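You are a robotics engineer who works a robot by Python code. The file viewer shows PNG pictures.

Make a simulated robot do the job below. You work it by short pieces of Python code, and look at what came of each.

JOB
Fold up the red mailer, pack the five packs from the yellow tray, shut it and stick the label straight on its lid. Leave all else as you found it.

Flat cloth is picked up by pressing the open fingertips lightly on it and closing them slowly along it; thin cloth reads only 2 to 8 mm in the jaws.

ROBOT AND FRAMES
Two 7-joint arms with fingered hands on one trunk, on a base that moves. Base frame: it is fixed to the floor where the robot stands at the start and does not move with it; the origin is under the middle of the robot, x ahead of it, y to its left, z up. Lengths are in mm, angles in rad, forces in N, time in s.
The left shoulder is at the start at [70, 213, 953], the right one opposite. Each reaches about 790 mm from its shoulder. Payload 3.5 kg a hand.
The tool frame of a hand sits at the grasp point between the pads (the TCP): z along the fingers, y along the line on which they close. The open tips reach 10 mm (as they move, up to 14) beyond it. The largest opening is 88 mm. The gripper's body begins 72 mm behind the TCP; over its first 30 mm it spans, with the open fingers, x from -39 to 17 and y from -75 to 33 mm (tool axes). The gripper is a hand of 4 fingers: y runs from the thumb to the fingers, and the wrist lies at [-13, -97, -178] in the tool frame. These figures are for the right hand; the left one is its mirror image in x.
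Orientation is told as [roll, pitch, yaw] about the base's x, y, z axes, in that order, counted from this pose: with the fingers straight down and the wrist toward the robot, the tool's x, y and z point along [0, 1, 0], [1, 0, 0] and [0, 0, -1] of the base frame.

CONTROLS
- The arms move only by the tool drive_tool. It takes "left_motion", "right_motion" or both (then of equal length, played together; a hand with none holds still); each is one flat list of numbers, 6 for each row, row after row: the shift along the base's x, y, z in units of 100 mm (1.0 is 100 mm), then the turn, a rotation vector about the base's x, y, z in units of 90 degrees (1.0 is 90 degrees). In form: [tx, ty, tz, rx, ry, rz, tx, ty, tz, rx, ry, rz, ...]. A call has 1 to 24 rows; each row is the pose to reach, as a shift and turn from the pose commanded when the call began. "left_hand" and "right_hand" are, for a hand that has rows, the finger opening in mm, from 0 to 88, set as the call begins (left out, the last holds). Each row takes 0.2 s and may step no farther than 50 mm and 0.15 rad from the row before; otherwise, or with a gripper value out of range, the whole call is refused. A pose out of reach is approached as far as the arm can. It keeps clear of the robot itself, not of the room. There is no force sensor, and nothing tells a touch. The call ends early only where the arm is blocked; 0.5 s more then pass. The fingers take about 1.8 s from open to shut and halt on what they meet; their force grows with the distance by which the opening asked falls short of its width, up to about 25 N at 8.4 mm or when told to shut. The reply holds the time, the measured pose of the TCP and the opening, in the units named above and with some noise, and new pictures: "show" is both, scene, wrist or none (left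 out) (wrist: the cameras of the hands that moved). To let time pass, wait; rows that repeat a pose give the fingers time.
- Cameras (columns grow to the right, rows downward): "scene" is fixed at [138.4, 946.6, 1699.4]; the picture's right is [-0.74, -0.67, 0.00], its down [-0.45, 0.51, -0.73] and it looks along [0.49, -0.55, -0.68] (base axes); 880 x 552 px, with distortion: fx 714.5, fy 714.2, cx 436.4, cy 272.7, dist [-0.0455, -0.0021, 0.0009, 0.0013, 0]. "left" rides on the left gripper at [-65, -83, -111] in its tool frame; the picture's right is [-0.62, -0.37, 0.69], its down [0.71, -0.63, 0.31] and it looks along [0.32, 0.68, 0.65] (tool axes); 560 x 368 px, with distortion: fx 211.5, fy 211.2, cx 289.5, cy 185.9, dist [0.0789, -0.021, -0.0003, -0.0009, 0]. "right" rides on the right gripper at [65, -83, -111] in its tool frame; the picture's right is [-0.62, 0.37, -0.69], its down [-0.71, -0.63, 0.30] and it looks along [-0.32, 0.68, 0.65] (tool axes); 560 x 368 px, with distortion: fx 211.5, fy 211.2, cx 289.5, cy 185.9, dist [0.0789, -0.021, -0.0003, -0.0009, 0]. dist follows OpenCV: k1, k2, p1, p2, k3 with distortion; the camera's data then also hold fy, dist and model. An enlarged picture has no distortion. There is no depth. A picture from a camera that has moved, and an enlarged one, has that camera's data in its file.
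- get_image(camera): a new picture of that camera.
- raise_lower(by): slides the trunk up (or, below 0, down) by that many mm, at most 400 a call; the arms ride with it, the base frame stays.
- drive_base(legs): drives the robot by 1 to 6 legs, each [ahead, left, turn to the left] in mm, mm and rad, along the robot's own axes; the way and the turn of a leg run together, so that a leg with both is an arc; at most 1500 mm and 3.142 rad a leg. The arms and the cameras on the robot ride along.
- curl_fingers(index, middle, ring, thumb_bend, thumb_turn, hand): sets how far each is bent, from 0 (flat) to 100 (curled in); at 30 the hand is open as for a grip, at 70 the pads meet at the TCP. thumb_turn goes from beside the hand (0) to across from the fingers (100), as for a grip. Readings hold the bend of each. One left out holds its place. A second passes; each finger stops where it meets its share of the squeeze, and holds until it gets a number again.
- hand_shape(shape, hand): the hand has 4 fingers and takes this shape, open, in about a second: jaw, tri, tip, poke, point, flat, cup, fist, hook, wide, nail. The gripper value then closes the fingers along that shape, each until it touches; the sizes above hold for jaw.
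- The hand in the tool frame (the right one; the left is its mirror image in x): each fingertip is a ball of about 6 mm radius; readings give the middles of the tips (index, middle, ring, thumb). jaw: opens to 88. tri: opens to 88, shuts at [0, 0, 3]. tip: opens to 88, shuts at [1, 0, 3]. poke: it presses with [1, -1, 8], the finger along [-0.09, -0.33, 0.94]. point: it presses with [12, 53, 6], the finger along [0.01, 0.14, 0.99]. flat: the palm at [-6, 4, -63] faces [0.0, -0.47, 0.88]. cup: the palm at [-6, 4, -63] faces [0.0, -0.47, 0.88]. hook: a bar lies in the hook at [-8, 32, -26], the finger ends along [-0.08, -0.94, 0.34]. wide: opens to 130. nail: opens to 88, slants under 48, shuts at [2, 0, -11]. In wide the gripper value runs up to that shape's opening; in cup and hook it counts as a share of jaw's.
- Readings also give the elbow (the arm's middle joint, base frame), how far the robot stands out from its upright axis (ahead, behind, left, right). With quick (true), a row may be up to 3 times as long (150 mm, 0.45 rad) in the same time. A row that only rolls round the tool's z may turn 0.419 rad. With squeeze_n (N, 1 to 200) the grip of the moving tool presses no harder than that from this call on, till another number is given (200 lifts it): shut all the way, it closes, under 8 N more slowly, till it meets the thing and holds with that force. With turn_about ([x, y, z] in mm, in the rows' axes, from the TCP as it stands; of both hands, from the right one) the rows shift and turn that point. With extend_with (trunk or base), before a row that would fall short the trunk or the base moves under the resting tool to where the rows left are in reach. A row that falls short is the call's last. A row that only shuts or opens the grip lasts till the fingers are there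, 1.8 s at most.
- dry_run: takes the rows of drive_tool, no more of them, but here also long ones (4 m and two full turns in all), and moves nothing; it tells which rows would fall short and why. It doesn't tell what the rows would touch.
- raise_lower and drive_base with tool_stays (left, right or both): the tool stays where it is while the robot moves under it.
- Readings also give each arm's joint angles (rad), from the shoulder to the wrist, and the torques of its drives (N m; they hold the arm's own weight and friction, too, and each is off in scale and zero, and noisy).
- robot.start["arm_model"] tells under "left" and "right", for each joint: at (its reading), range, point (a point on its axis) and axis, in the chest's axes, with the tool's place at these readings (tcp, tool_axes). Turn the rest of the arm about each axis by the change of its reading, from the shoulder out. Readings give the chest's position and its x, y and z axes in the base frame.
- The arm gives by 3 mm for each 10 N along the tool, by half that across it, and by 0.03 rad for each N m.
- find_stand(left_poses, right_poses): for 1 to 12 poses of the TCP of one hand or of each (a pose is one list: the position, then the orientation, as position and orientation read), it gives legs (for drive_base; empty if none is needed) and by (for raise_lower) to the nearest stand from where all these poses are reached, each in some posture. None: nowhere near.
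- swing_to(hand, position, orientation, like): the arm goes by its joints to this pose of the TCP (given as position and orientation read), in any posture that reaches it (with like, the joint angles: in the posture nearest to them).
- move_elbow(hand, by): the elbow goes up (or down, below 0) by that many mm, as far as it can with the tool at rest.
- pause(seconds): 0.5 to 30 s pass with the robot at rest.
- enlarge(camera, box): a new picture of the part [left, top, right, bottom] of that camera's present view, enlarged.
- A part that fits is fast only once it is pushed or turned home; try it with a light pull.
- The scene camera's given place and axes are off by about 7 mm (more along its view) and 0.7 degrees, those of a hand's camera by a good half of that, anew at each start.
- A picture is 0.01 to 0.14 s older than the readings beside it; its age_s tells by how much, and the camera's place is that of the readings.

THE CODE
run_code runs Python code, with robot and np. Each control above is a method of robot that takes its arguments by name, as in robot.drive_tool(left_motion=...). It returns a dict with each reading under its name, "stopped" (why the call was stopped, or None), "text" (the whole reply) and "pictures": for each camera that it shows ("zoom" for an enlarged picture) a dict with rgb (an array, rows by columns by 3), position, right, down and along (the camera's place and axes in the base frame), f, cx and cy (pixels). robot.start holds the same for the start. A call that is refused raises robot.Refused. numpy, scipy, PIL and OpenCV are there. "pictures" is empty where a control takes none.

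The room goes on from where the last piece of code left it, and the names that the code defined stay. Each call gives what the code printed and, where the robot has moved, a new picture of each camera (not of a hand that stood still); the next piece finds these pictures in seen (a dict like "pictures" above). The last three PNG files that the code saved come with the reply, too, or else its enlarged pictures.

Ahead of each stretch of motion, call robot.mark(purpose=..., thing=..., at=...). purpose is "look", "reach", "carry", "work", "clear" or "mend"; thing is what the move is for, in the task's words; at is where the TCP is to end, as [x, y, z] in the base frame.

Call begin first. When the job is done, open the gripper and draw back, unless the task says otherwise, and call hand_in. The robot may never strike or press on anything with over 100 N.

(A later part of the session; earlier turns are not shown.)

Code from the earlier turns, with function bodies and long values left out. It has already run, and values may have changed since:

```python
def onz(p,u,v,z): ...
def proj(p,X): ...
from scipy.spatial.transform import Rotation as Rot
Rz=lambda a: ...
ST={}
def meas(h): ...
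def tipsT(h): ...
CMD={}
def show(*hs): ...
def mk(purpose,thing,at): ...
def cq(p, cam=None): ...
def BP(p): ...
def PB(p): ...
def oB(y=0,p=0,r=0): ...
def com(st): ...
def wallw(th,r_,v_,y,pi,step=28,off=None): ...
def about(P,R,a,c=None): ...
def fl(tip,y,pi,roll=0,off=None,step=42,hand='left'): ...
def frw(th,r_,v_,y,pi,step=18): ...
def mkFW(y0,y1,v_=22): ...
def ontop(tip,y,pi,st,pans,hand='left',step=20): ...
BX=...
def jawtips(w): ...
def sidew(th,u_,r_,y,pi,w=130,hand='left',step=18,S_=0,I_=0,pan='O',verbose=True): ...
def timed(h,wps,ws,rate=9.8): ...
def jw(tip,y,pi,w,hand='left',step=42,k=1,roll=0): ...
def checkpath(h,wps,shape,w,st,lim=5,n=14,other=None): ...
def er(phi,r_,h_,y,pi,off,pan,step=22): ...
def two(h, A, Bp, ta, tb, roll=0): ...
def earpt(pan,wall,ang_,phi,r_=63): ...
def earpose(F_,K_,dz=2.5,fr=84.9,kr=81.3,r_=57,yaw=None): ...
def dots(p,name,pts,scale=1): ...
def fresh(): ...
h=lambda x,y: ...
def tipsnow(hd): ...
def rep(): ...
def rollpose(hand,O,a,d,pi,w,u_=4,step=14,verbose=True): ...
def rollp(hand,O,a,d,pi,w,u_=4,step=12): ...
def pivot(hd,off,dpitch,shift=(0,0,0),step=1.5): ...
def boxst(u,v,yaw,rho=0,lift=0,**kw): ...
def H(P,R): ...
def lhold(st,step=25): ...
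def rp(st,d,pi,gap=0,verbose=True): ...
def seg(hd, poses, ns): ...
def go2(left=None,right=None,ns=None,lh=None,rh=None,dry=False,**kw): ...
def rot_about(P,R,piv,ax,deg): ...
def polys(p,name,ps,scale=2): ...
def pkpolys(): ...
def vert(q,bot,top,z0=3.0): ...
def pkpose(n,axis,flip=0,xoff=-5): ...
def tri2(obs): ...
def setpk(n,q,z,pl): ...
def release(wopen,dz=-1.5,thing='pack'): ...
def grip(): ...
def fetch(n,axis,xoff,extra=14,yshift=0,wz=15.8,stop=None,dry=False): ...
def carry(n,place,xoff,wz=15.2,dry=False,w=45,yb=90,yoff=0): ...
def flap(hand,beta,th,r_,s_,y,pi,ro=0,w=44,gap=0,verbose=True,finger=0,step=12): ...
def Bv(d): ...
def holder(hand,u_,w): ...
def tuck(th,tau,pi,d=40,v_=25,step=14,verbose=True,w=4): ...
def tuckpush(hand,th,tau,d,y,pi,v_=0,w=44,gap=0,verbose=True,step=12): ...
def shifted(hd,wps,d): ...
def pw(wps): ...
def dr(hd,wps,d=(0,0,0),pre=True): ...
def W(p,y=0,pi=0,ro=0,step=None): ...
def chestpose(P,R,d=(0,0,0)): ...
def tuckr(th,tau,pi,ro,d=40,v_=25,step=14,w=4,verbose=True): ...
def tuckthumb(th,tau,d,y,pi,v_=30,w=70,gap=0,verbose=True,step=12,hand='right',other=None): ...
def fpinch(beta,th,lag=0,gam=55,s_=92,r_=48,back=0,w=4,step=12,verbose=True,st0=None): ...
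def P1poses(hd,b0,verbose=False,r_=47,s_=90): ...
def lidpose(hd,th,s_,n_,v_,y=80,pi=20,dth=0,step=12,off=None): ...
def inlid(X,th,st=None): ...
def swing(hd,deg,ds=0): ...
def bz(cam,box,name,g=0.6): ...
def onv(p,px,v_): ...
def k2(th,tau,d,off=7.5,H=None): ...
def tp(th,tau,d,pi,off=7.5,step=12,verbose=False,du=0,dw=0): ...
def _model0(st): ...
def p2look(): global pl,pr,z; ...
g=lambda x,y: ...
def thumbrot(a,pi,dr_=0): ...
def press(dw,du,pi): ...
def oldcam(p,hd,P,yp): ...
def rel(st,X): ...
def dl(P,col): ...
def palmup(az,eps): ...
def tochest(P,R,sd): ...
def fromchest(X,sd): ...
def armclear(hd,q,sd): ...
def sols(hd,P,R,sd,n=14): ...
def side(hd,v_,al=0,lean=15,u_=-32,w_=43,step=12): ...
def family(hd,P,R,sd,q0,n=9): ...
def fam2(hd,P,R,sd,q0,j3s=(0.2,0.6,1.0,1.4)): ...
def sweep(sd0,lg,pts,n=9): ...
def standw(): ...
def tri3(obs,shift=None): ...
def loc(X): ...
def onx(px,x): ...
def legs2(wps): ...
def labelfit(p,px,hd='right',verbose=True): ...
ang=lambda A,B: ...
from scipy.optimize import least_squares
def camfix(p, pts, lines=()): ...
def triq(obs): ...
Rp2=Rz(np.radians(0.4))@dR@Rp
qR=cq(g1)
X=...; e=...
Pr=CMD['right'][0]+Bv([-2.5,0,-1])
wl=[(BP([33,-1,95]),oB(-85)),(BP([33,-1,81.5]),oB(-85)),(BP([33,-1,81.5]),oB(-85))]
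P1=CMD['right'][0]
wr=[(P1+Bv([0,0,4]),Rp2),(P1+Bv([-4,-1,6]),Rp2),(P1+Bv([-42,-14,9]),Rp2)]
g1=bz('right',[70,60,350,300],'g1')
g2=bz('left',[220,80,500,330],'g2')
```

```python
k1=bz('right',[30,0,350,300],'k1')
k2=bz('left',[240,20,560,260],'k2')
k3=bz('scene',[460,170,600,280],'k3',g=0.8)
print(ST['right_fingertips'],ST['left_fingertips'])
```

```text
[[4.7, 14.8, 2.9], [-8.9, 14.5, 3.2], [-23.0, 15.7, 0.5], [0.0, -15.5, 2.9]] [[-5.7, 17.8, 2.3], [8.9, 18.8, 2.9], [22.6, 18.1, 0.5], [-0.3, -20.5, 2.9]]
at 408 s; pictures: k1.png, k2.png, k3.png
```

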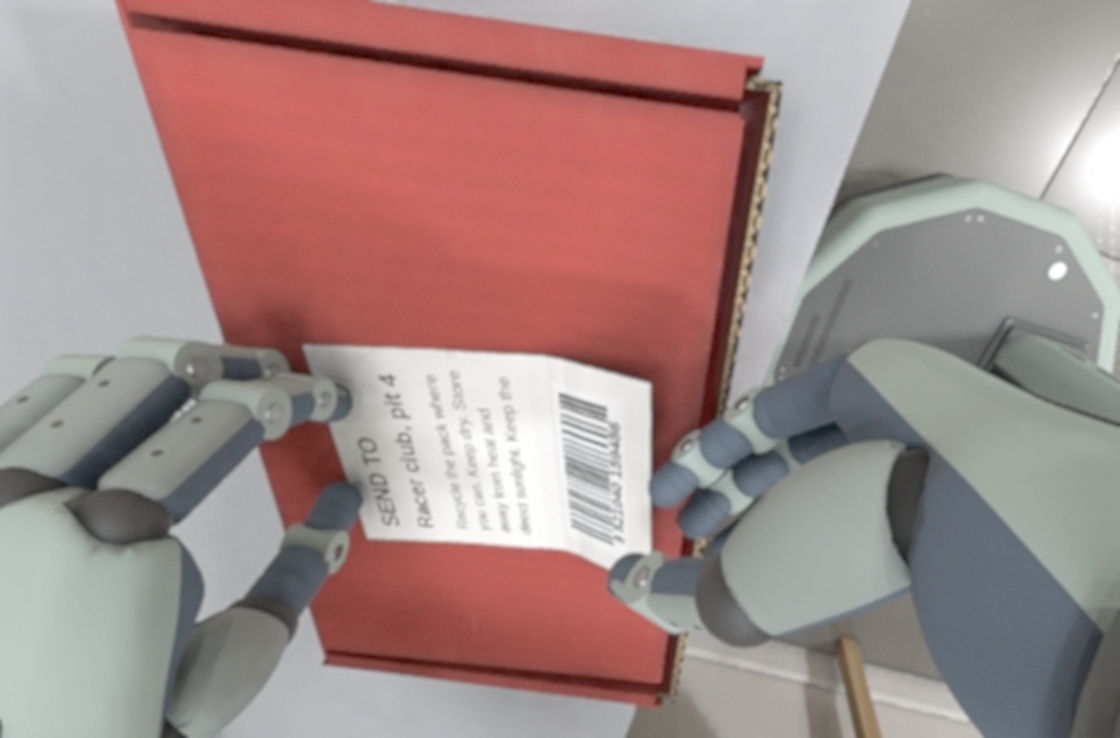

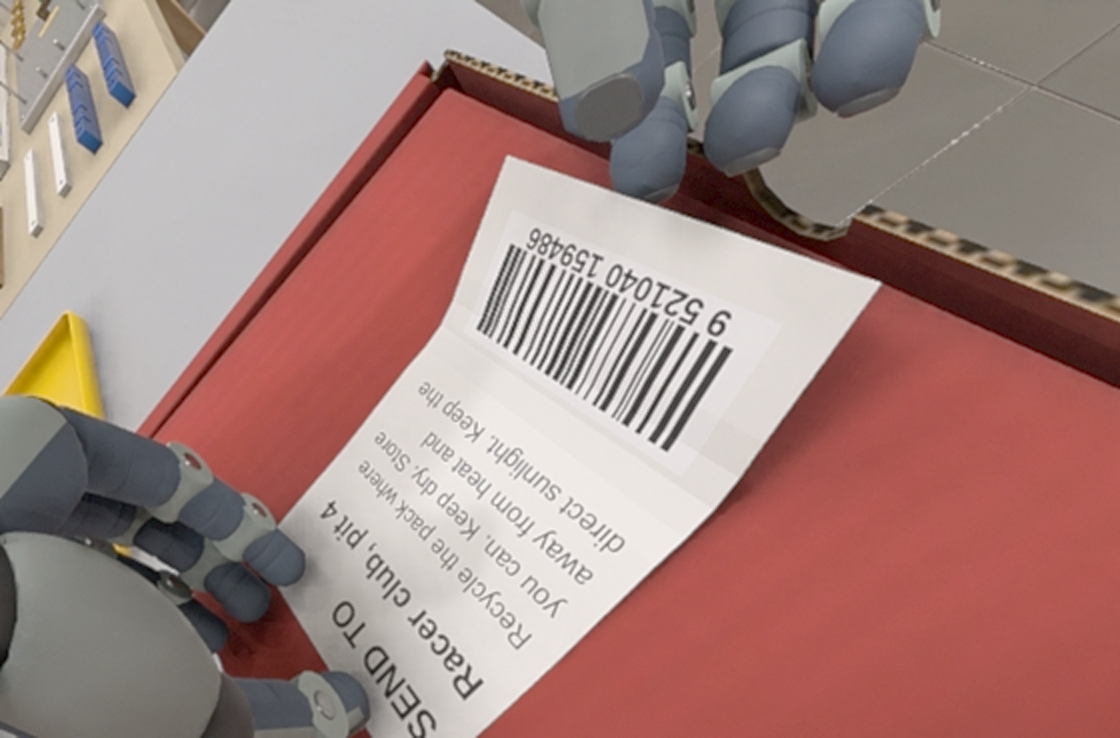

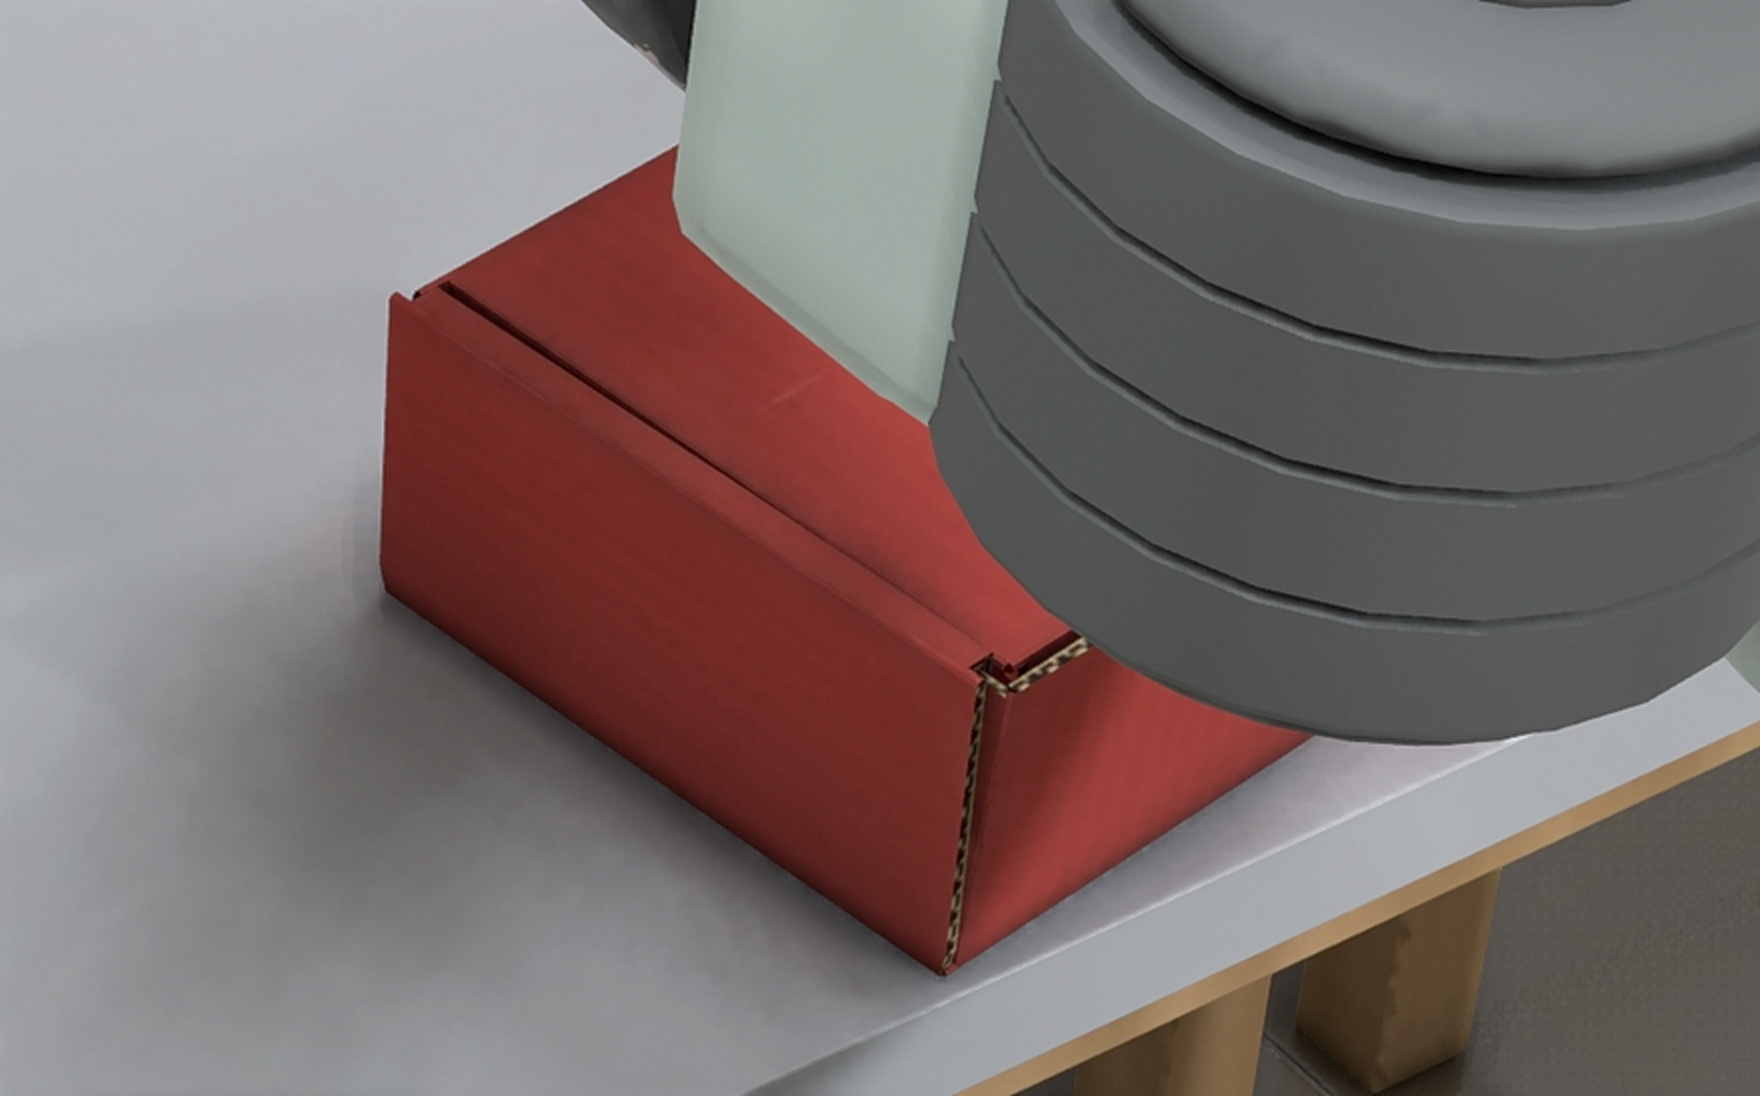

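```python
qR=cq(k1); qL_=cq(k2)
ob={'hR':((132,25),78),'fR':((743,120),74.5),'hL':((325,652),78),'fL':((660,687),74.5),'h1':((222,340),78)}
Xs={k:onz(qR,*h(*a),z) for k,(a,z) in ob.items()}
for k,v in Xs.items(): print(k,v.round(1),PB(v).round(1))
az=lambda a,b:round(float(np.degrees(np.arctan2(*(a-b)[[1,0]]))),1)
print('yaw',az(Xs['hR'],Xs['fR']),az(Xs['hL'],Xs['fL']),az(Xs['hL'],Xs['hR'])-90,az(Xs['fL'],Xs['fR'])-90)
print('centre',np.mean([Xs[k] for k in('hR','fR','hL','fL')],0))
BXold=dict(BX)
c=np.mean([Xs[k] for k in('hR','fR','hL','fL')],0); BX['u'],BX['v']=float(c[0]),float(c[1]); BX['yaw']=float(np.mean([az(Xs['hL'],Xs['hR'])-90,az(Xs['fL'],Xs['fR'])-90]))
print(BX['u'],BX['v'],BX['yaw'])
for k,a,z in (('FR',(303,344),77.8),('FL',(368,538),77.8),('R2',(548,355),76.5),('L2',(565,549),76.5)): print(k,PB(onz(qR,*h(*a),z)).round(1))
for k,a,b in (('NR',(652,382),(507,156)),('R2',(548,355),(445,320)),('L2',(565,549),(718,507)),('lid fR',(743,120),(449,88)),('wall R',(780,85),(449,52))):
    X,e=triq([(qR,a),(qL_,b)]); print(k,PB(X).round(1),e)
NR=triq([(qR,(652,382)),(qL_,(507,156))])[0]
print('NL',[(z,PB(onz(qL_,*h(882,283),z)).round(1).tolist()) for z in (84,88,92,96)])
print('R tips',[PB(x).round(1).tolist() for x in tipsT('right')]); print('L tips',[PB(x).round(1).tolist() for x in tipsT('left')])
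```

```text
hR [  24.9 -207.6   78. ] [  63.2 -110.4   78. ]
fR [-119.9 -229.5   74.5] [ -83.1 -116.7   74.5]
hL [-8.9  9.1 78. ] [ 52.6 108.8  78. ]
fL [-154.7  -14.6   74.5] [-94.9 100.6  74.5]
h1 [  15.1 -130.5   78. ] [ 61.7 -32.7  78. ]
yaw 8.6 9.3 8.900000000000006 9.200000000000003
centre [ -64.7 -110.7   76.2]
-64.68011456801969 -110.65243024875201 9.050000000000004
FR [ 50.4 -34.4  77.8]
FL [43.3 40.6 77.8]
R2 [-24.9 -41.2  76.5]
L2 [-30.8  34.5  76.5]
NR [-56.8 -43.9  91.8] [1.7, 1.7]
R2 [-23.8 -40.7  75.1] [0.7, 0.7]
L2 [-30.   35.   75.7] [0.7, 0.7]
lid fR [ -72.2 -109.1   70.4] [1.2, 1.2]
wall R [ -79.8 -117.2   72.8] [1.2, 1.2]
NL [(84, [-65.4, 27.6, 84.0]), (88, [-63.8, 29.5, 88.0]), (92, [-62.2, 31.4, 92.0]), (96, [-60.6, 33.3, 96.0])]
R tips [[-65.4, -10.7, 96.3], [-74.8, -0.9, 97.0], [-86.8, 6.9, 97.5], [-59.8, 0.0, 124.5]]
L tips [[43.5, -16.7, 85.3], [58.1, -17.2, 84.7], [71.8, -16.0, 87.1], [47.4, 21.8, 84.9]]
at 408 s; pictures: none, as the robot has not moved
```

```python
m1=bz('right',[235,160,335,240],'m1',g=0.8)
m2=bz('left',[390,40,490,120],'m2',g=0.8)
print(ST['right_gripper_width'],ST['right_bend'])
```

```text
18.7 [63.0, 62.0, 62.0, 62.0, 100.0]
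at 408 s; pictures: m1.png, m2.png
```

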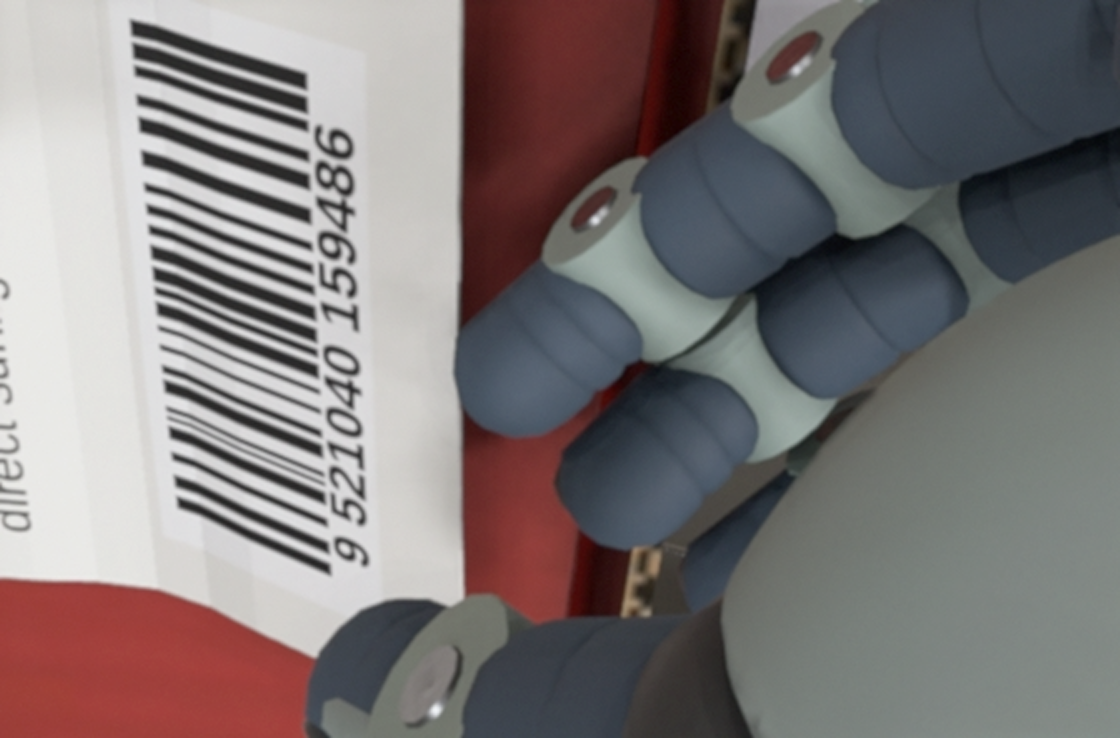

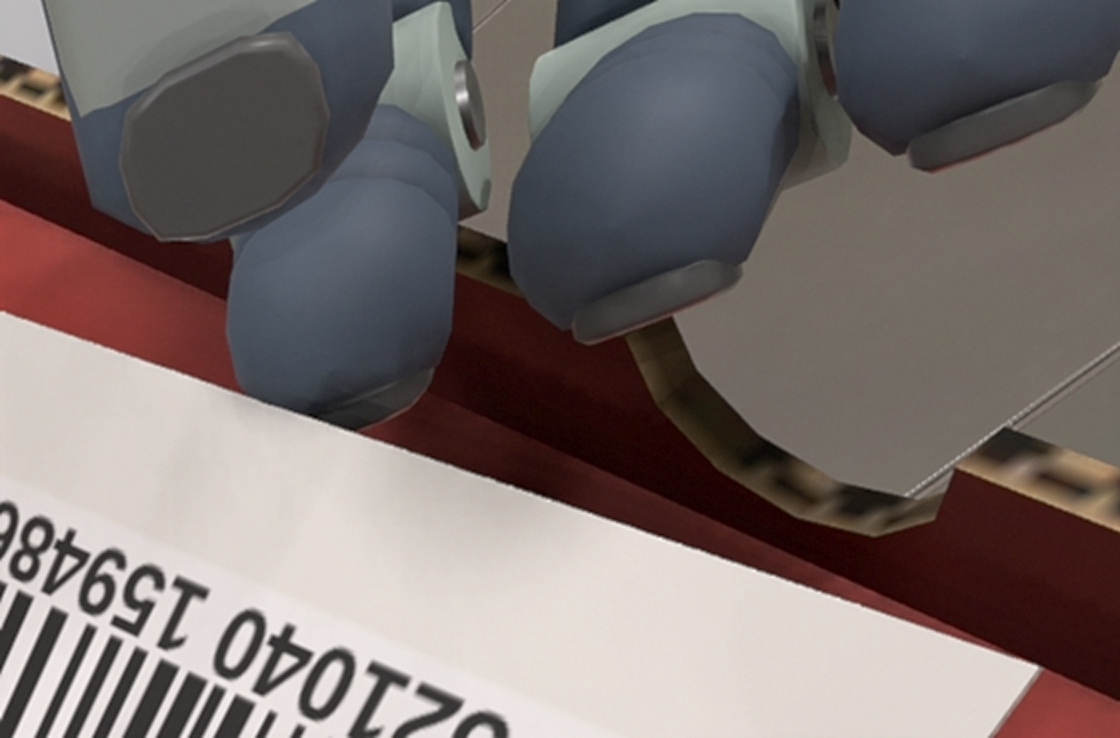

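```python
P1=CMD['right'][0].copy()
ax=Rz(np.radians(BX['yaw']+5.2))@np.array([1.,0,0])
wr=[(P1+ax*a+[0,0,b],Rp2) for a,b in ((4,4),(9,6.5),(14,5),(16,0))]
assert go2(right=wr,ns=[2,2,2,2],dry=True)
mk('mend','label',wr[-1][0])
go2(right=wr,ns=[2,2,2,2])
show()
print('R tips',[PB(x).round(1).tolist() for x in tipsT('right')])
m1=bz('right',[130,110,350,280],'m1')
m2=bz('left',[290,0,530,200],'m2')
```

```text
8 rows: every row is in reach
left P [ -16.7 -101.3   87.4] ypr [-78.8  -0.2  -0.2] err [0.1 0.8 5.9] rot [0.1 0.2 0.1] w 24.1 elbow [-142.9  198.7  442.6]
   tips [[-18.9, -119.8, 85.1], [-3.6, -117.8, 84.9], [9.0, -114.6, 86.8], [-19.5, -85.6, 85.5]] tq [10.09, -0.03, 2.19, -1.83, 0.04, 0.59, -0.14]
right P [-113.2 -124.2  110.5] ypr [-131.   -67.4   -5.8] err [-1.  -0.9 -2. ] rot [ 0.1 -0.  -0.1] w 18.7 elbow [-214.2 -428.5  477.3]
   tips [[-111.4, -128.3, 96.9], [-122.4, -120.7, 96.2], [-135.6, -114.9, 96.7], [-107.8, -117.5, 123.7]] tq [11.41, -2.64, 3.99, 0.57, -0.73, 0.22, 0.09]
R tips [[-48.9, -10.1, 96.9], [-58.6, -0.9, 96.2], [-70.7, 6.9, 96.7], [-43.7, 0.1, 123.7]]
at 410 s; pictures: scene, right, m1.png, m2.png
```

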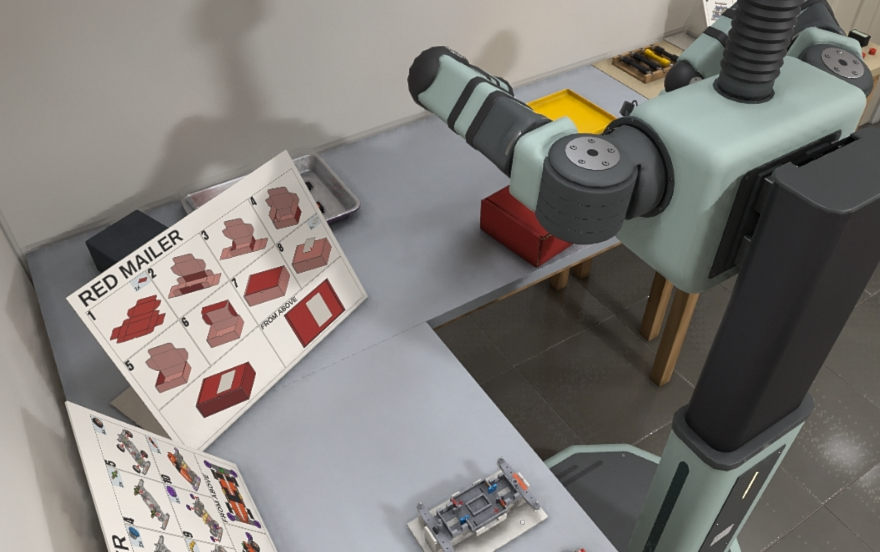

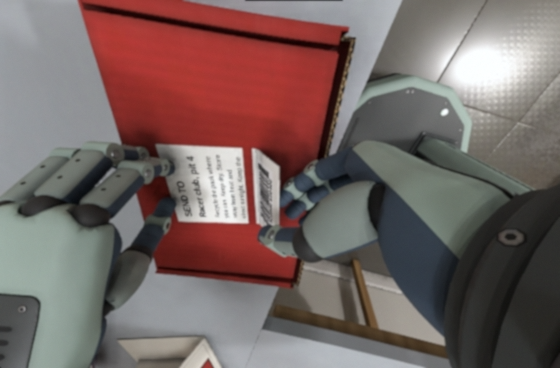

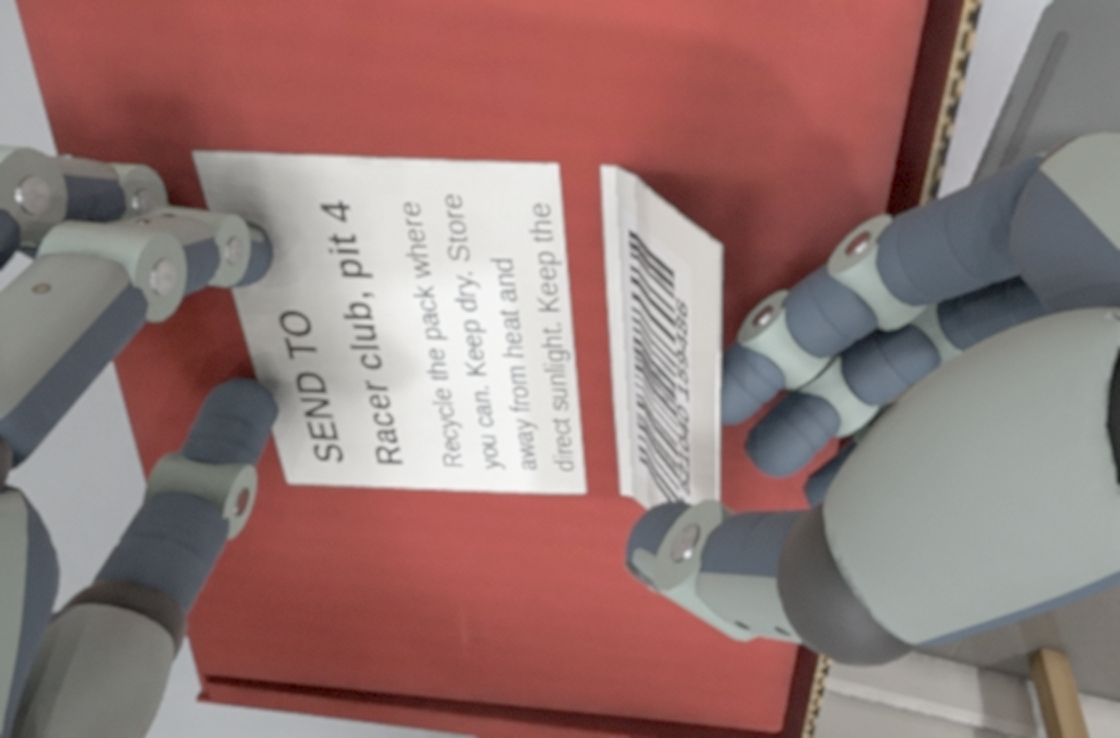

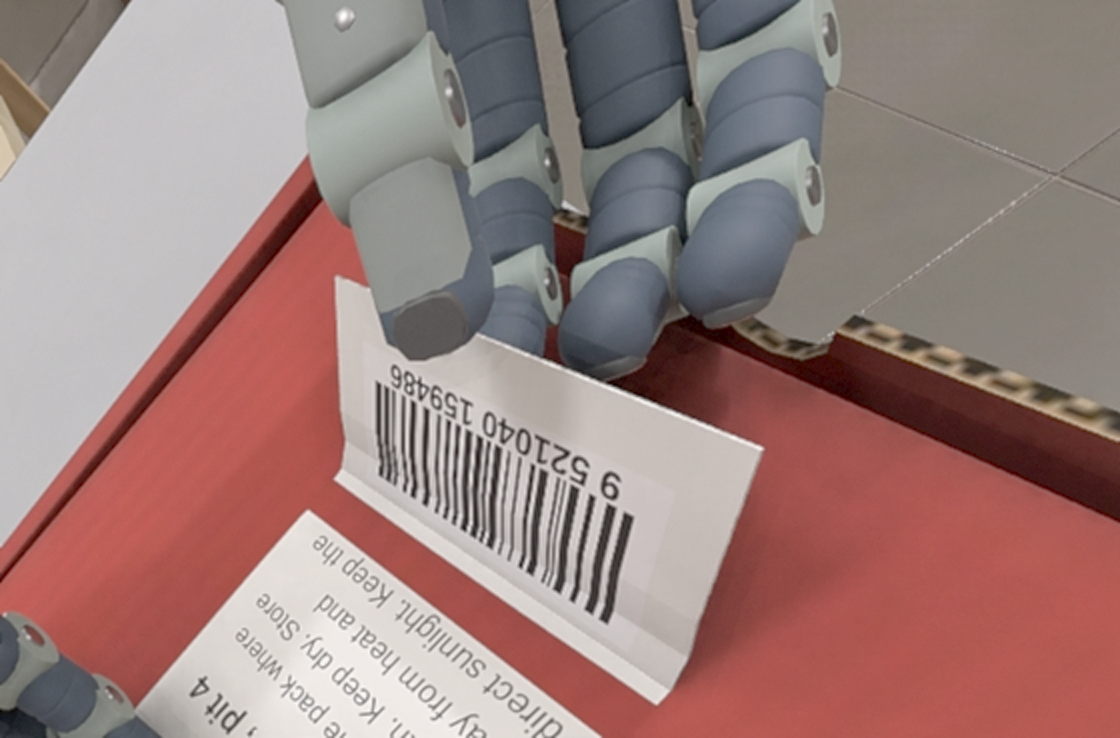

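```python
qR=cq(m1); qL_=cq(m2); P,R=meas('right')
# tie the left camera to the right hand by the middle fingertip
Tt=tipsT('right')
print('tips in m1',((proj(qR,Tt)+.5)*2-.5).round(0).tolist()); print('tips in m2',((proj(qL_,Tt)+.5)*2-.5).round(0).tolist())
KN={}
for n,a,b in (('DIP',(764,317),(551,288)),('PIP',(857,244),(551,165))):
    def f(x): return np.r_[proj(qR,P+R@(x[:3]+[x[3],0,0]))[0]-h(*a),proj(qL_,P+R@(x[:3]-[x[3],0,0]))[0]-h(*b),(x[3]-6.8)*20]
    s=least_squares(f,[8,25,-20,7]); KN[n]=s.x[:3]; print(n,s.x.round(1),s.fun.round(1),'B',PB(P+R@s.x[:3]).round(1))
X,e=triq([(qR,(723,244)),(qL_,(335,277))]); print('NR',PB(X).round(1),e)
for k,a,z in (('FR',(192,151),77.8),('FL',(289,483),77.8),('R2',(558,163),76.3),('L2',(586,492),76.3)): print(k,PB(onz(qR,*h(*a),z)).round(1))
print('hinge',[PB(onz(qR,*h(*a),78)).round(1).tolist() for a in ((15,0),(201,680))],'front',[PB(onz(qR,*h(*a),74.5)).round(1).tolist() for a in ((928,0),(783,730))])
```

```text
tips in m1 [[725.0, 396.0], [773.0, 442.0], [833.0, 486.0], [669.0, 540.0]]
tips in m2 [[506.0, 341.0], [611.0, 309.0], [741.0, 246.0], [442.0, 277.0]]
DIP [ 6.4 22.6 -6.1  6.7] [-7.2 -3.3  4.1 -3.6 -2. ] B [-56.1 -19.9  91.7]
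PIP [  7.7  29.3 -26.9   6.7] [-4.8 -2.5  2.8 -2.7 -1.4] B [-70.4 -36.3  93.5]
NR [-44.4 -42.3 103.4] [1.7, 1.7]
FR [ 51.3 -34.4  77.8]
FL [44.  40.7 77.8]
R2 [-14.1 -40.8  76.3]
L2 [-20.9  33.7  76.3]
hinge [[76.4, -57.2, 78.0], [75.7, 110.5, 78.0]] front [[-73.3, -76.3, 74.5], [-73.6, 106.0, 74.5]]
at 410 s; pictures: none, as the robot has not moved
```

```python
lt=Rz(np.radians(BX['yaw']+5.2))@np.array([0,1.,0])
J=BP([-28.3,-10.4,76.2])
Rq=Rot.from_rotvec(lt*np.radians(24)).as_matrix()@Rp2
idx_o=np.array([5,15.3,3.]); idx_c=np.array([5.7,5.3,3.])
ci=J-ax*19.8+[0,0,11.3]
Po=ci-Rq@idx_o; Pcl=ci-Rq@idx_c
def aw(X): return [round(float((X-J)@ax),1),round(float((X-J)@lt),1),round(float(X[2]),1)]
print('TCP open',aw(Po),'closed',aw(Pcl))
for n,t in dict(DIP=KN['DIP'],PIP=KN['PIP'],mid=[-8.9,15,3.2],ring=[-23,15.5,.5],midDIP=[-9,22.6,-6],ringDIP=[-24,22.6,-9],MCP=[10,30,-66],thumb=[0,-15.5,2.9]).items(): print(n,aw(Po+Rq@np.array(t)))
print('closed thumb',aw(Pcl+Rq@np.array([1.4,-3.4,1.9])),'mid',aw(Pcl+Rq@np.array([-10.6,2.4,3.6])))
Pl=CMD['left'][0]
wl=[(Pl+[0,0,17],oB(-88)),(BP([8,66,102]),oB(-88)),(BP([-12,77,93]),oB(-88)),(BP([-12,77,79.5]),oB(-88))]
ic0=CMD['right'][0]+Rp2@idx_o
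e_=np.array([-0.5,-0.5,-1.5])
wr=[]
for t in (0.25,0.6,0.85,1):
    Rt=Rot.from_rotvec(lt*np.radians(24*t)).as_matrix()@Rp2; wr.append((ic0+(ci-e_-ic0)*t-Rt@idx_o,Rt))
go2(left=wl,right=wr,ns=[2,3,2,3],dry=True)
```

```text
TCP open [-13.9, 5.4, 101.8] closed [-21.0, 3.7, 94.9]
DIP [-28.2, -8.3, 87.6]
PIP [-41.9, -23.4, 95.7]
mid [-27.5, 10.8, 91.7]
ring [-37.2, 19.8, 97.3]
midDIP [-37.0, 3.6, 92.1]
ringDIP [-47.0, 13.2, 98.5]
MCP [-59.8, -49.0, 119.2]
thumb [-2.3, 10.5, 111.1]
closed thumb [-17.0, 4.5, 95.7] mid [-26.9, 13.4, 94.0]
10 rows: every row is in reach
at 410 s; pictures: scene
```

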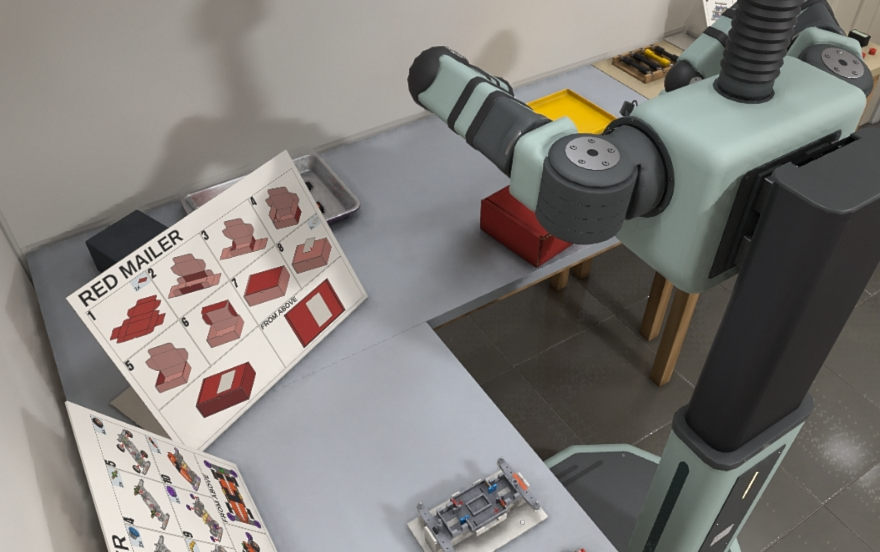

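```python
mk('mend','label',wr[-1][0])
go2(left=wl,right=wr,ns=[2,3,2,3],lh=10)
show()
print('R tips',[aw(x) for x in tipsT('right')])
m1=bz('right',[130,90,370,300],'m1')
m2=bz('left',[240,60,480,290],'m2')
```

```text
left P [-89.3 -35.6  83.4] ypr [-78.9   0.1   0.1] err [-0.6  0.9  3.9] rot [-0.  -0.1  0.1] w 10.8 elbow [-153.6  277.3  457. ]
   tips [[-92.9, -45.8, 80.9], [-78.5, -43.3, 79.9], [-64.8, -41.9, 83.3], [-92.0, -23.8, 80.8]] tq [9.26, -0.59, 3.06, -0.94, 0.0, 0.03, -0.05]
right P [-107.5 -122.8  102.6] ypr [-147.5  -45.9  -25.4] err [-2.1  0.3 -0.7] rot [ 0.3 -0.2  0. ] w 18.7 elbow [-187.9 -381.   504.5]
   tips [[-111.1, -128.3, 89.9], [-121.6, -120.7, 92.8], [-133.7, -114.6, 97.9], [-97.5, -115.0, 111.9]] tq [12.89, -1.64, 4.35, -1.15, -0.5, -0.06, 0.07]
R tips [[-20.2, 2.1, 89.9], [-28.5, 12.1, 92.8], [-38.7, 20.9, 97.9], [-3.7, 11.7, 111.9]]
at 413 s; pictures: scene, right, left, m1.png, m2.png
```

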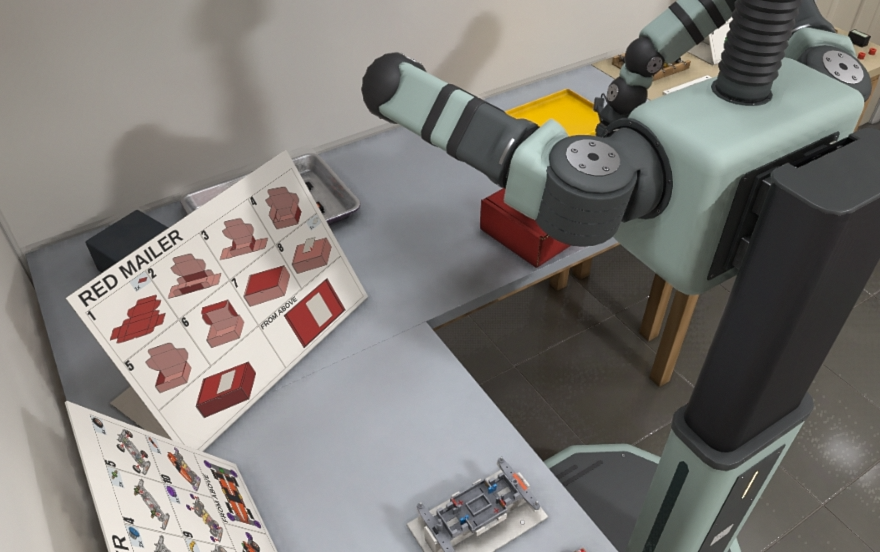

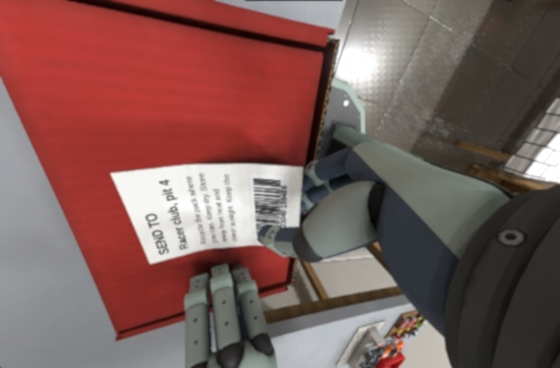

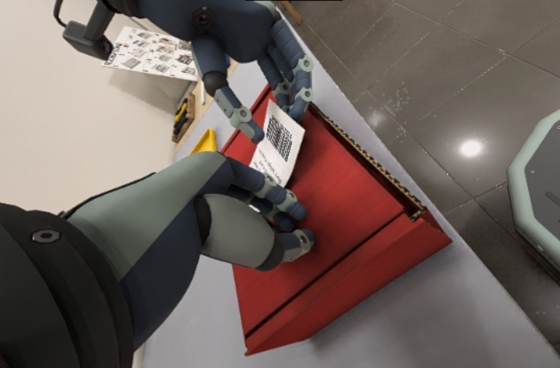

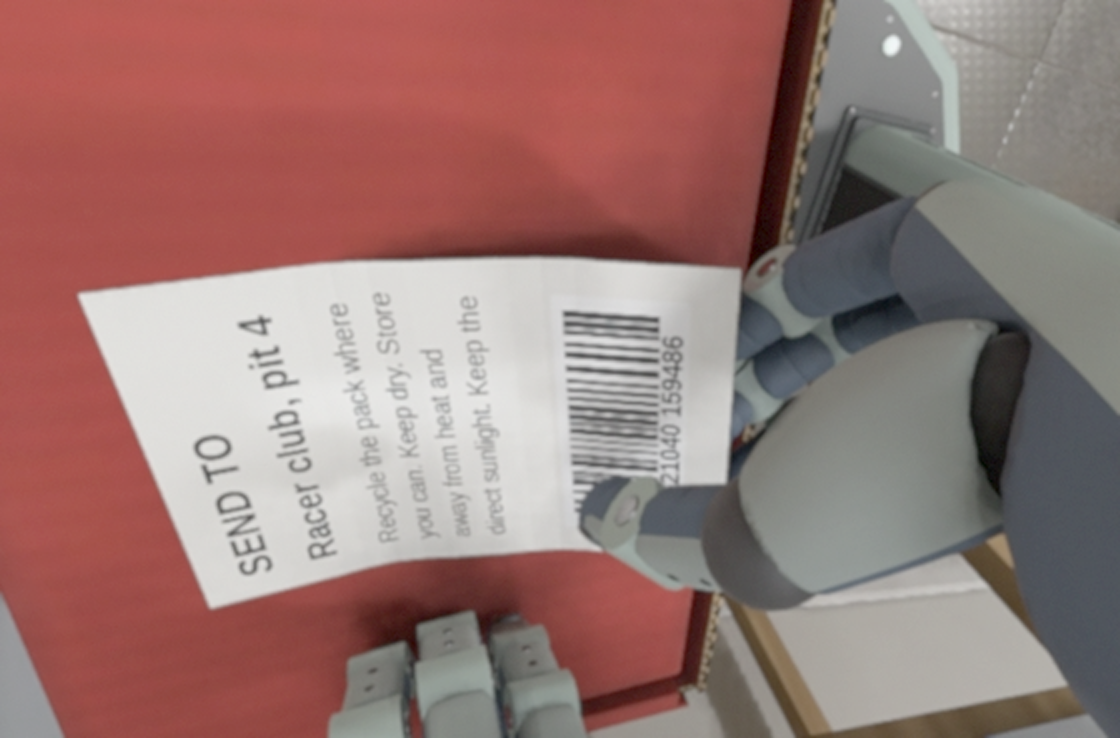

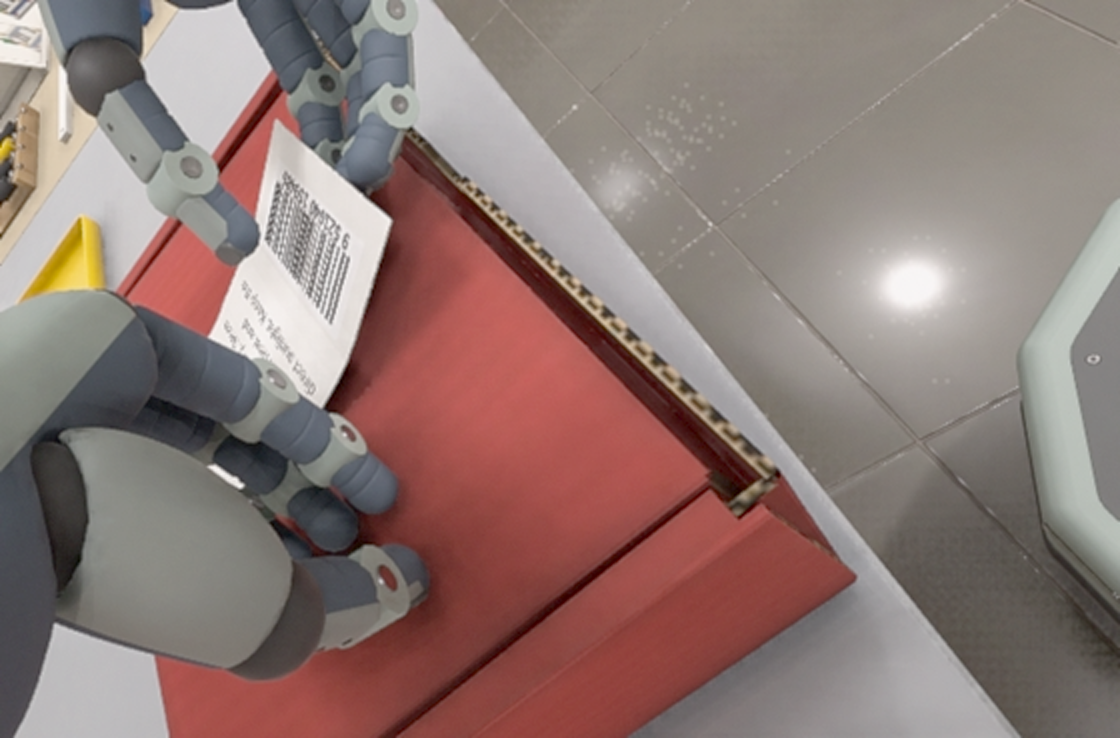

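```python
qR=cq(m1); qL_=cq(m2)
X,e=triq([(qR,(741,268)),(qL_,(277,119))]); print('NR',aw(X),e)
print('NL',[aw(onz(qL_,*h(393,218),z)) for z in (96,100,104,108)])
for k,a,z in (('FR',(78,293),77.8),('FL',(211,608),77.8),('R3',(320,262),77),('L3',(400,562),77)): print(k,PB(onz(qR,*h(*a),z)).round(1))
print('front',[PB(onz(qR,*h(*a),74.5)).round(1).tolist() for a in ((791,0),(681,679))],'hinge',[PB(onz(qR,*h(*a),78)).round(1).tolist() for a in ((0,597),(63,737))])
```

```text
NR [-30.2, -30.4, 100.0] [0.7, 0.7]
NL [[-30.3, 39.8, 96.0], [-30.6, 45.1, 100.0], [-30.8, 50.4, 104.0], [-31.1, 55.7, 108.0]]
FR [ 51.9 -33.5  77.8]
FL [44.6 41.1 77.8]
R3 [ 15.8 -37.4  77. ]
L3 [ 6.7 37.8 77. ]
front [[-71.2, -88.0, 74.5], [-72.0, 109.2, 74.5]] hinge [[77.1, 28.8, 78.0], [76.7, 71.1, 78.0]]
at 413 s; pictures: none, as the robot has not moved
```

```python
Pc=CMD['right'][0]+Rq@np.array([0,5.5,0])
mk('mend','label',Pc)
go2(right=[(Pc,Rq),(Pc,Rq)],ns=[2,2],rh=0,squeeze_n=10)
show()
print('R tips',[aw(x) for x in tipsT('right')])
m1=bz('right',[90,90,370,300],'m1')
m2=bz('left',[220,60,420,260],'m2')
```

```text
left P [-88.8 -35.6  83.8] ypr [-78.9  -0.3   0.1] err [-0.1  0.9  4.3] rot [ 0.3 -0.   0. ] w 9.4 elbow [-153.5  270.8  459.6]
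   tips [[-91.8, -47.2, 80.9], [-77.3, -44.1, 81.0], [-64.3, -41.9, 83.7], [-91.4, -24.0, 81.5]] tq [9.31, 0.1, 2.63, -0.26, -0.03, 0.09, -0.03]
right P [-108.8 -123.5   97.5] ypr [-147.6  -45.9  -25.4] err [-0.2  1.6 -1.9] rot [ 0.3 -0.2 -0. ] w 0.0 elbow [-189.9 -382.9  500.7]
   tips [[-107.9, -127.1, 90.1], [-117.9, -117.0, 95.3], [-126.7, -109.4, 102.8], [-104.7, -119.3, 98.5]] tq [13.2, -2.49, 4.43, -0.66, -0.41, -0.08, 0.14]
R tips [[-16.8, 2.5, 90.1], [-24.1, 14.7, 95.3], [-30.7, 24.2, 102.8], [-11.8, 9.2, 98.5]]
at 414 s; pictures: scene, right, m1.png, m2.png
```

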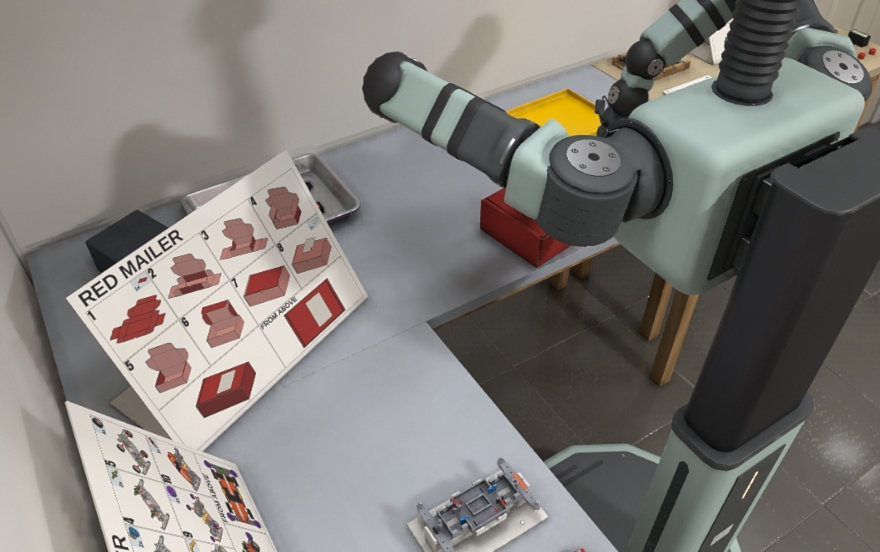

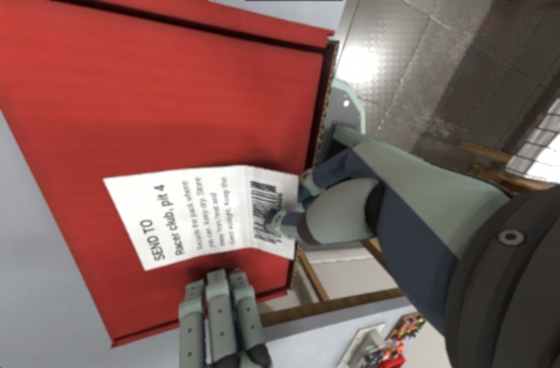

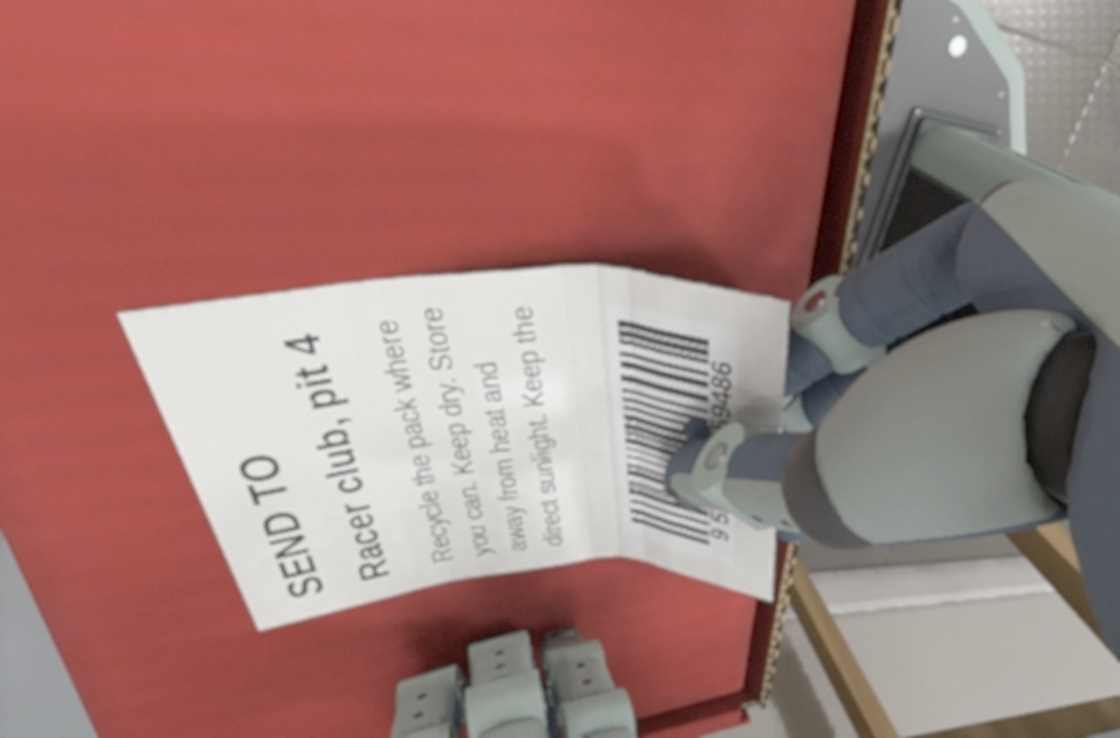

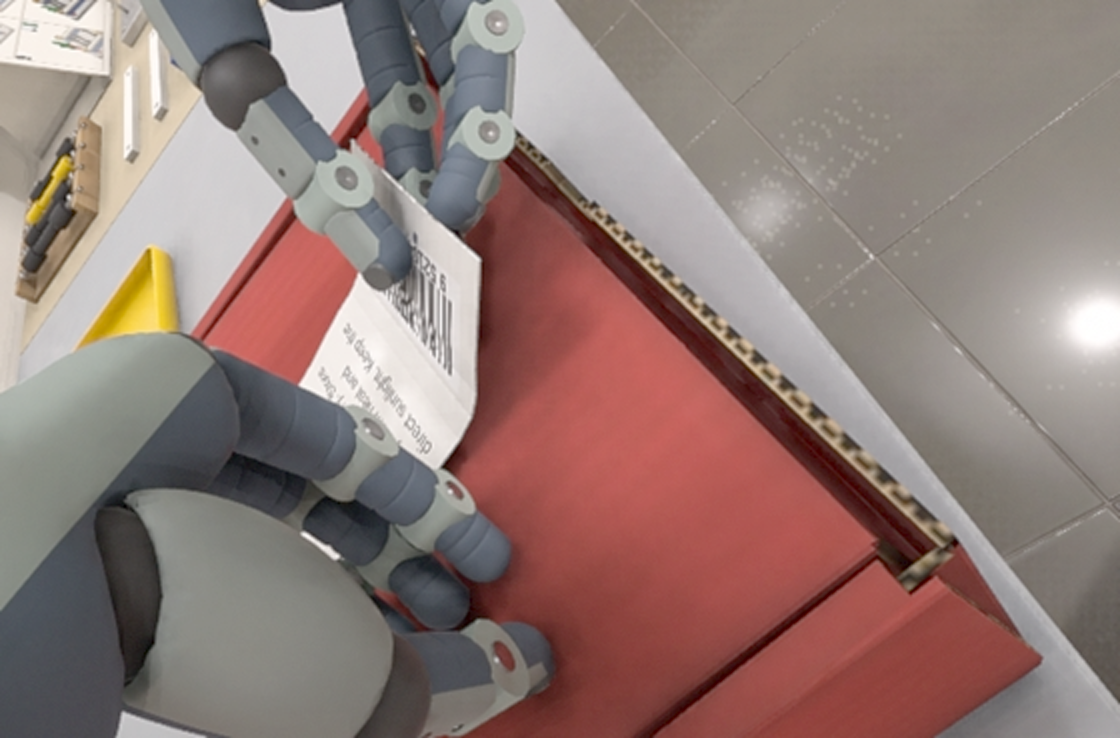

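```python
P2=CMD['right'][0].copy()
wr=[(P2+ax*a+[0,0,b],Rq) for a,b in ((3.5,13),(10.5,24),(13,33))]
mk('mend','label',wr[-1][0])
go2(right=wr,ns=[2,2,2])
show()
m1=bz('right',[90,70,370,300],'m1')
m2=bz('left',[200,30,440,270],'m2')
```

```text
left P [-89.4 -36.7  83.4] ypr [-78.9   0.1  -0.1] err [-0.7 -0.2  3.9] rot [-0.1  0.1  0. ] w 10.9 elbow [-155.6  274.   457.1]
   tips [[-92.2, -47.4, 80.3], [-78.0, -44.7, 80.4], [-64.9, -43.0, 83.3], [-91.3, -25.8, 81.4]] tq [10.0, 0.5, 2.69, -1.36, 0.15, 0.52, -0.08]
right P [ -96.2 -120.4  129.1] ypr [-147.7  -45.8  -25.3] err [-0.2  1.6 -3.3] rot [ 0.2 -0.1 -0.2] w 0.0 elbow [-197.3 -376.9  523.9]
   tips [[-94.1, -122.7, 120.1], [-103.6, -114.2, 127.2], [-113.2, -106.3, 137.1], [-92.5, -119.1, 129.8]] tq [14.34, -2.37, 4.97, -0.71, -0.7, -0.44, -0.02]
at 416 s; pictures: scene, right, m1.png, m2.png
```

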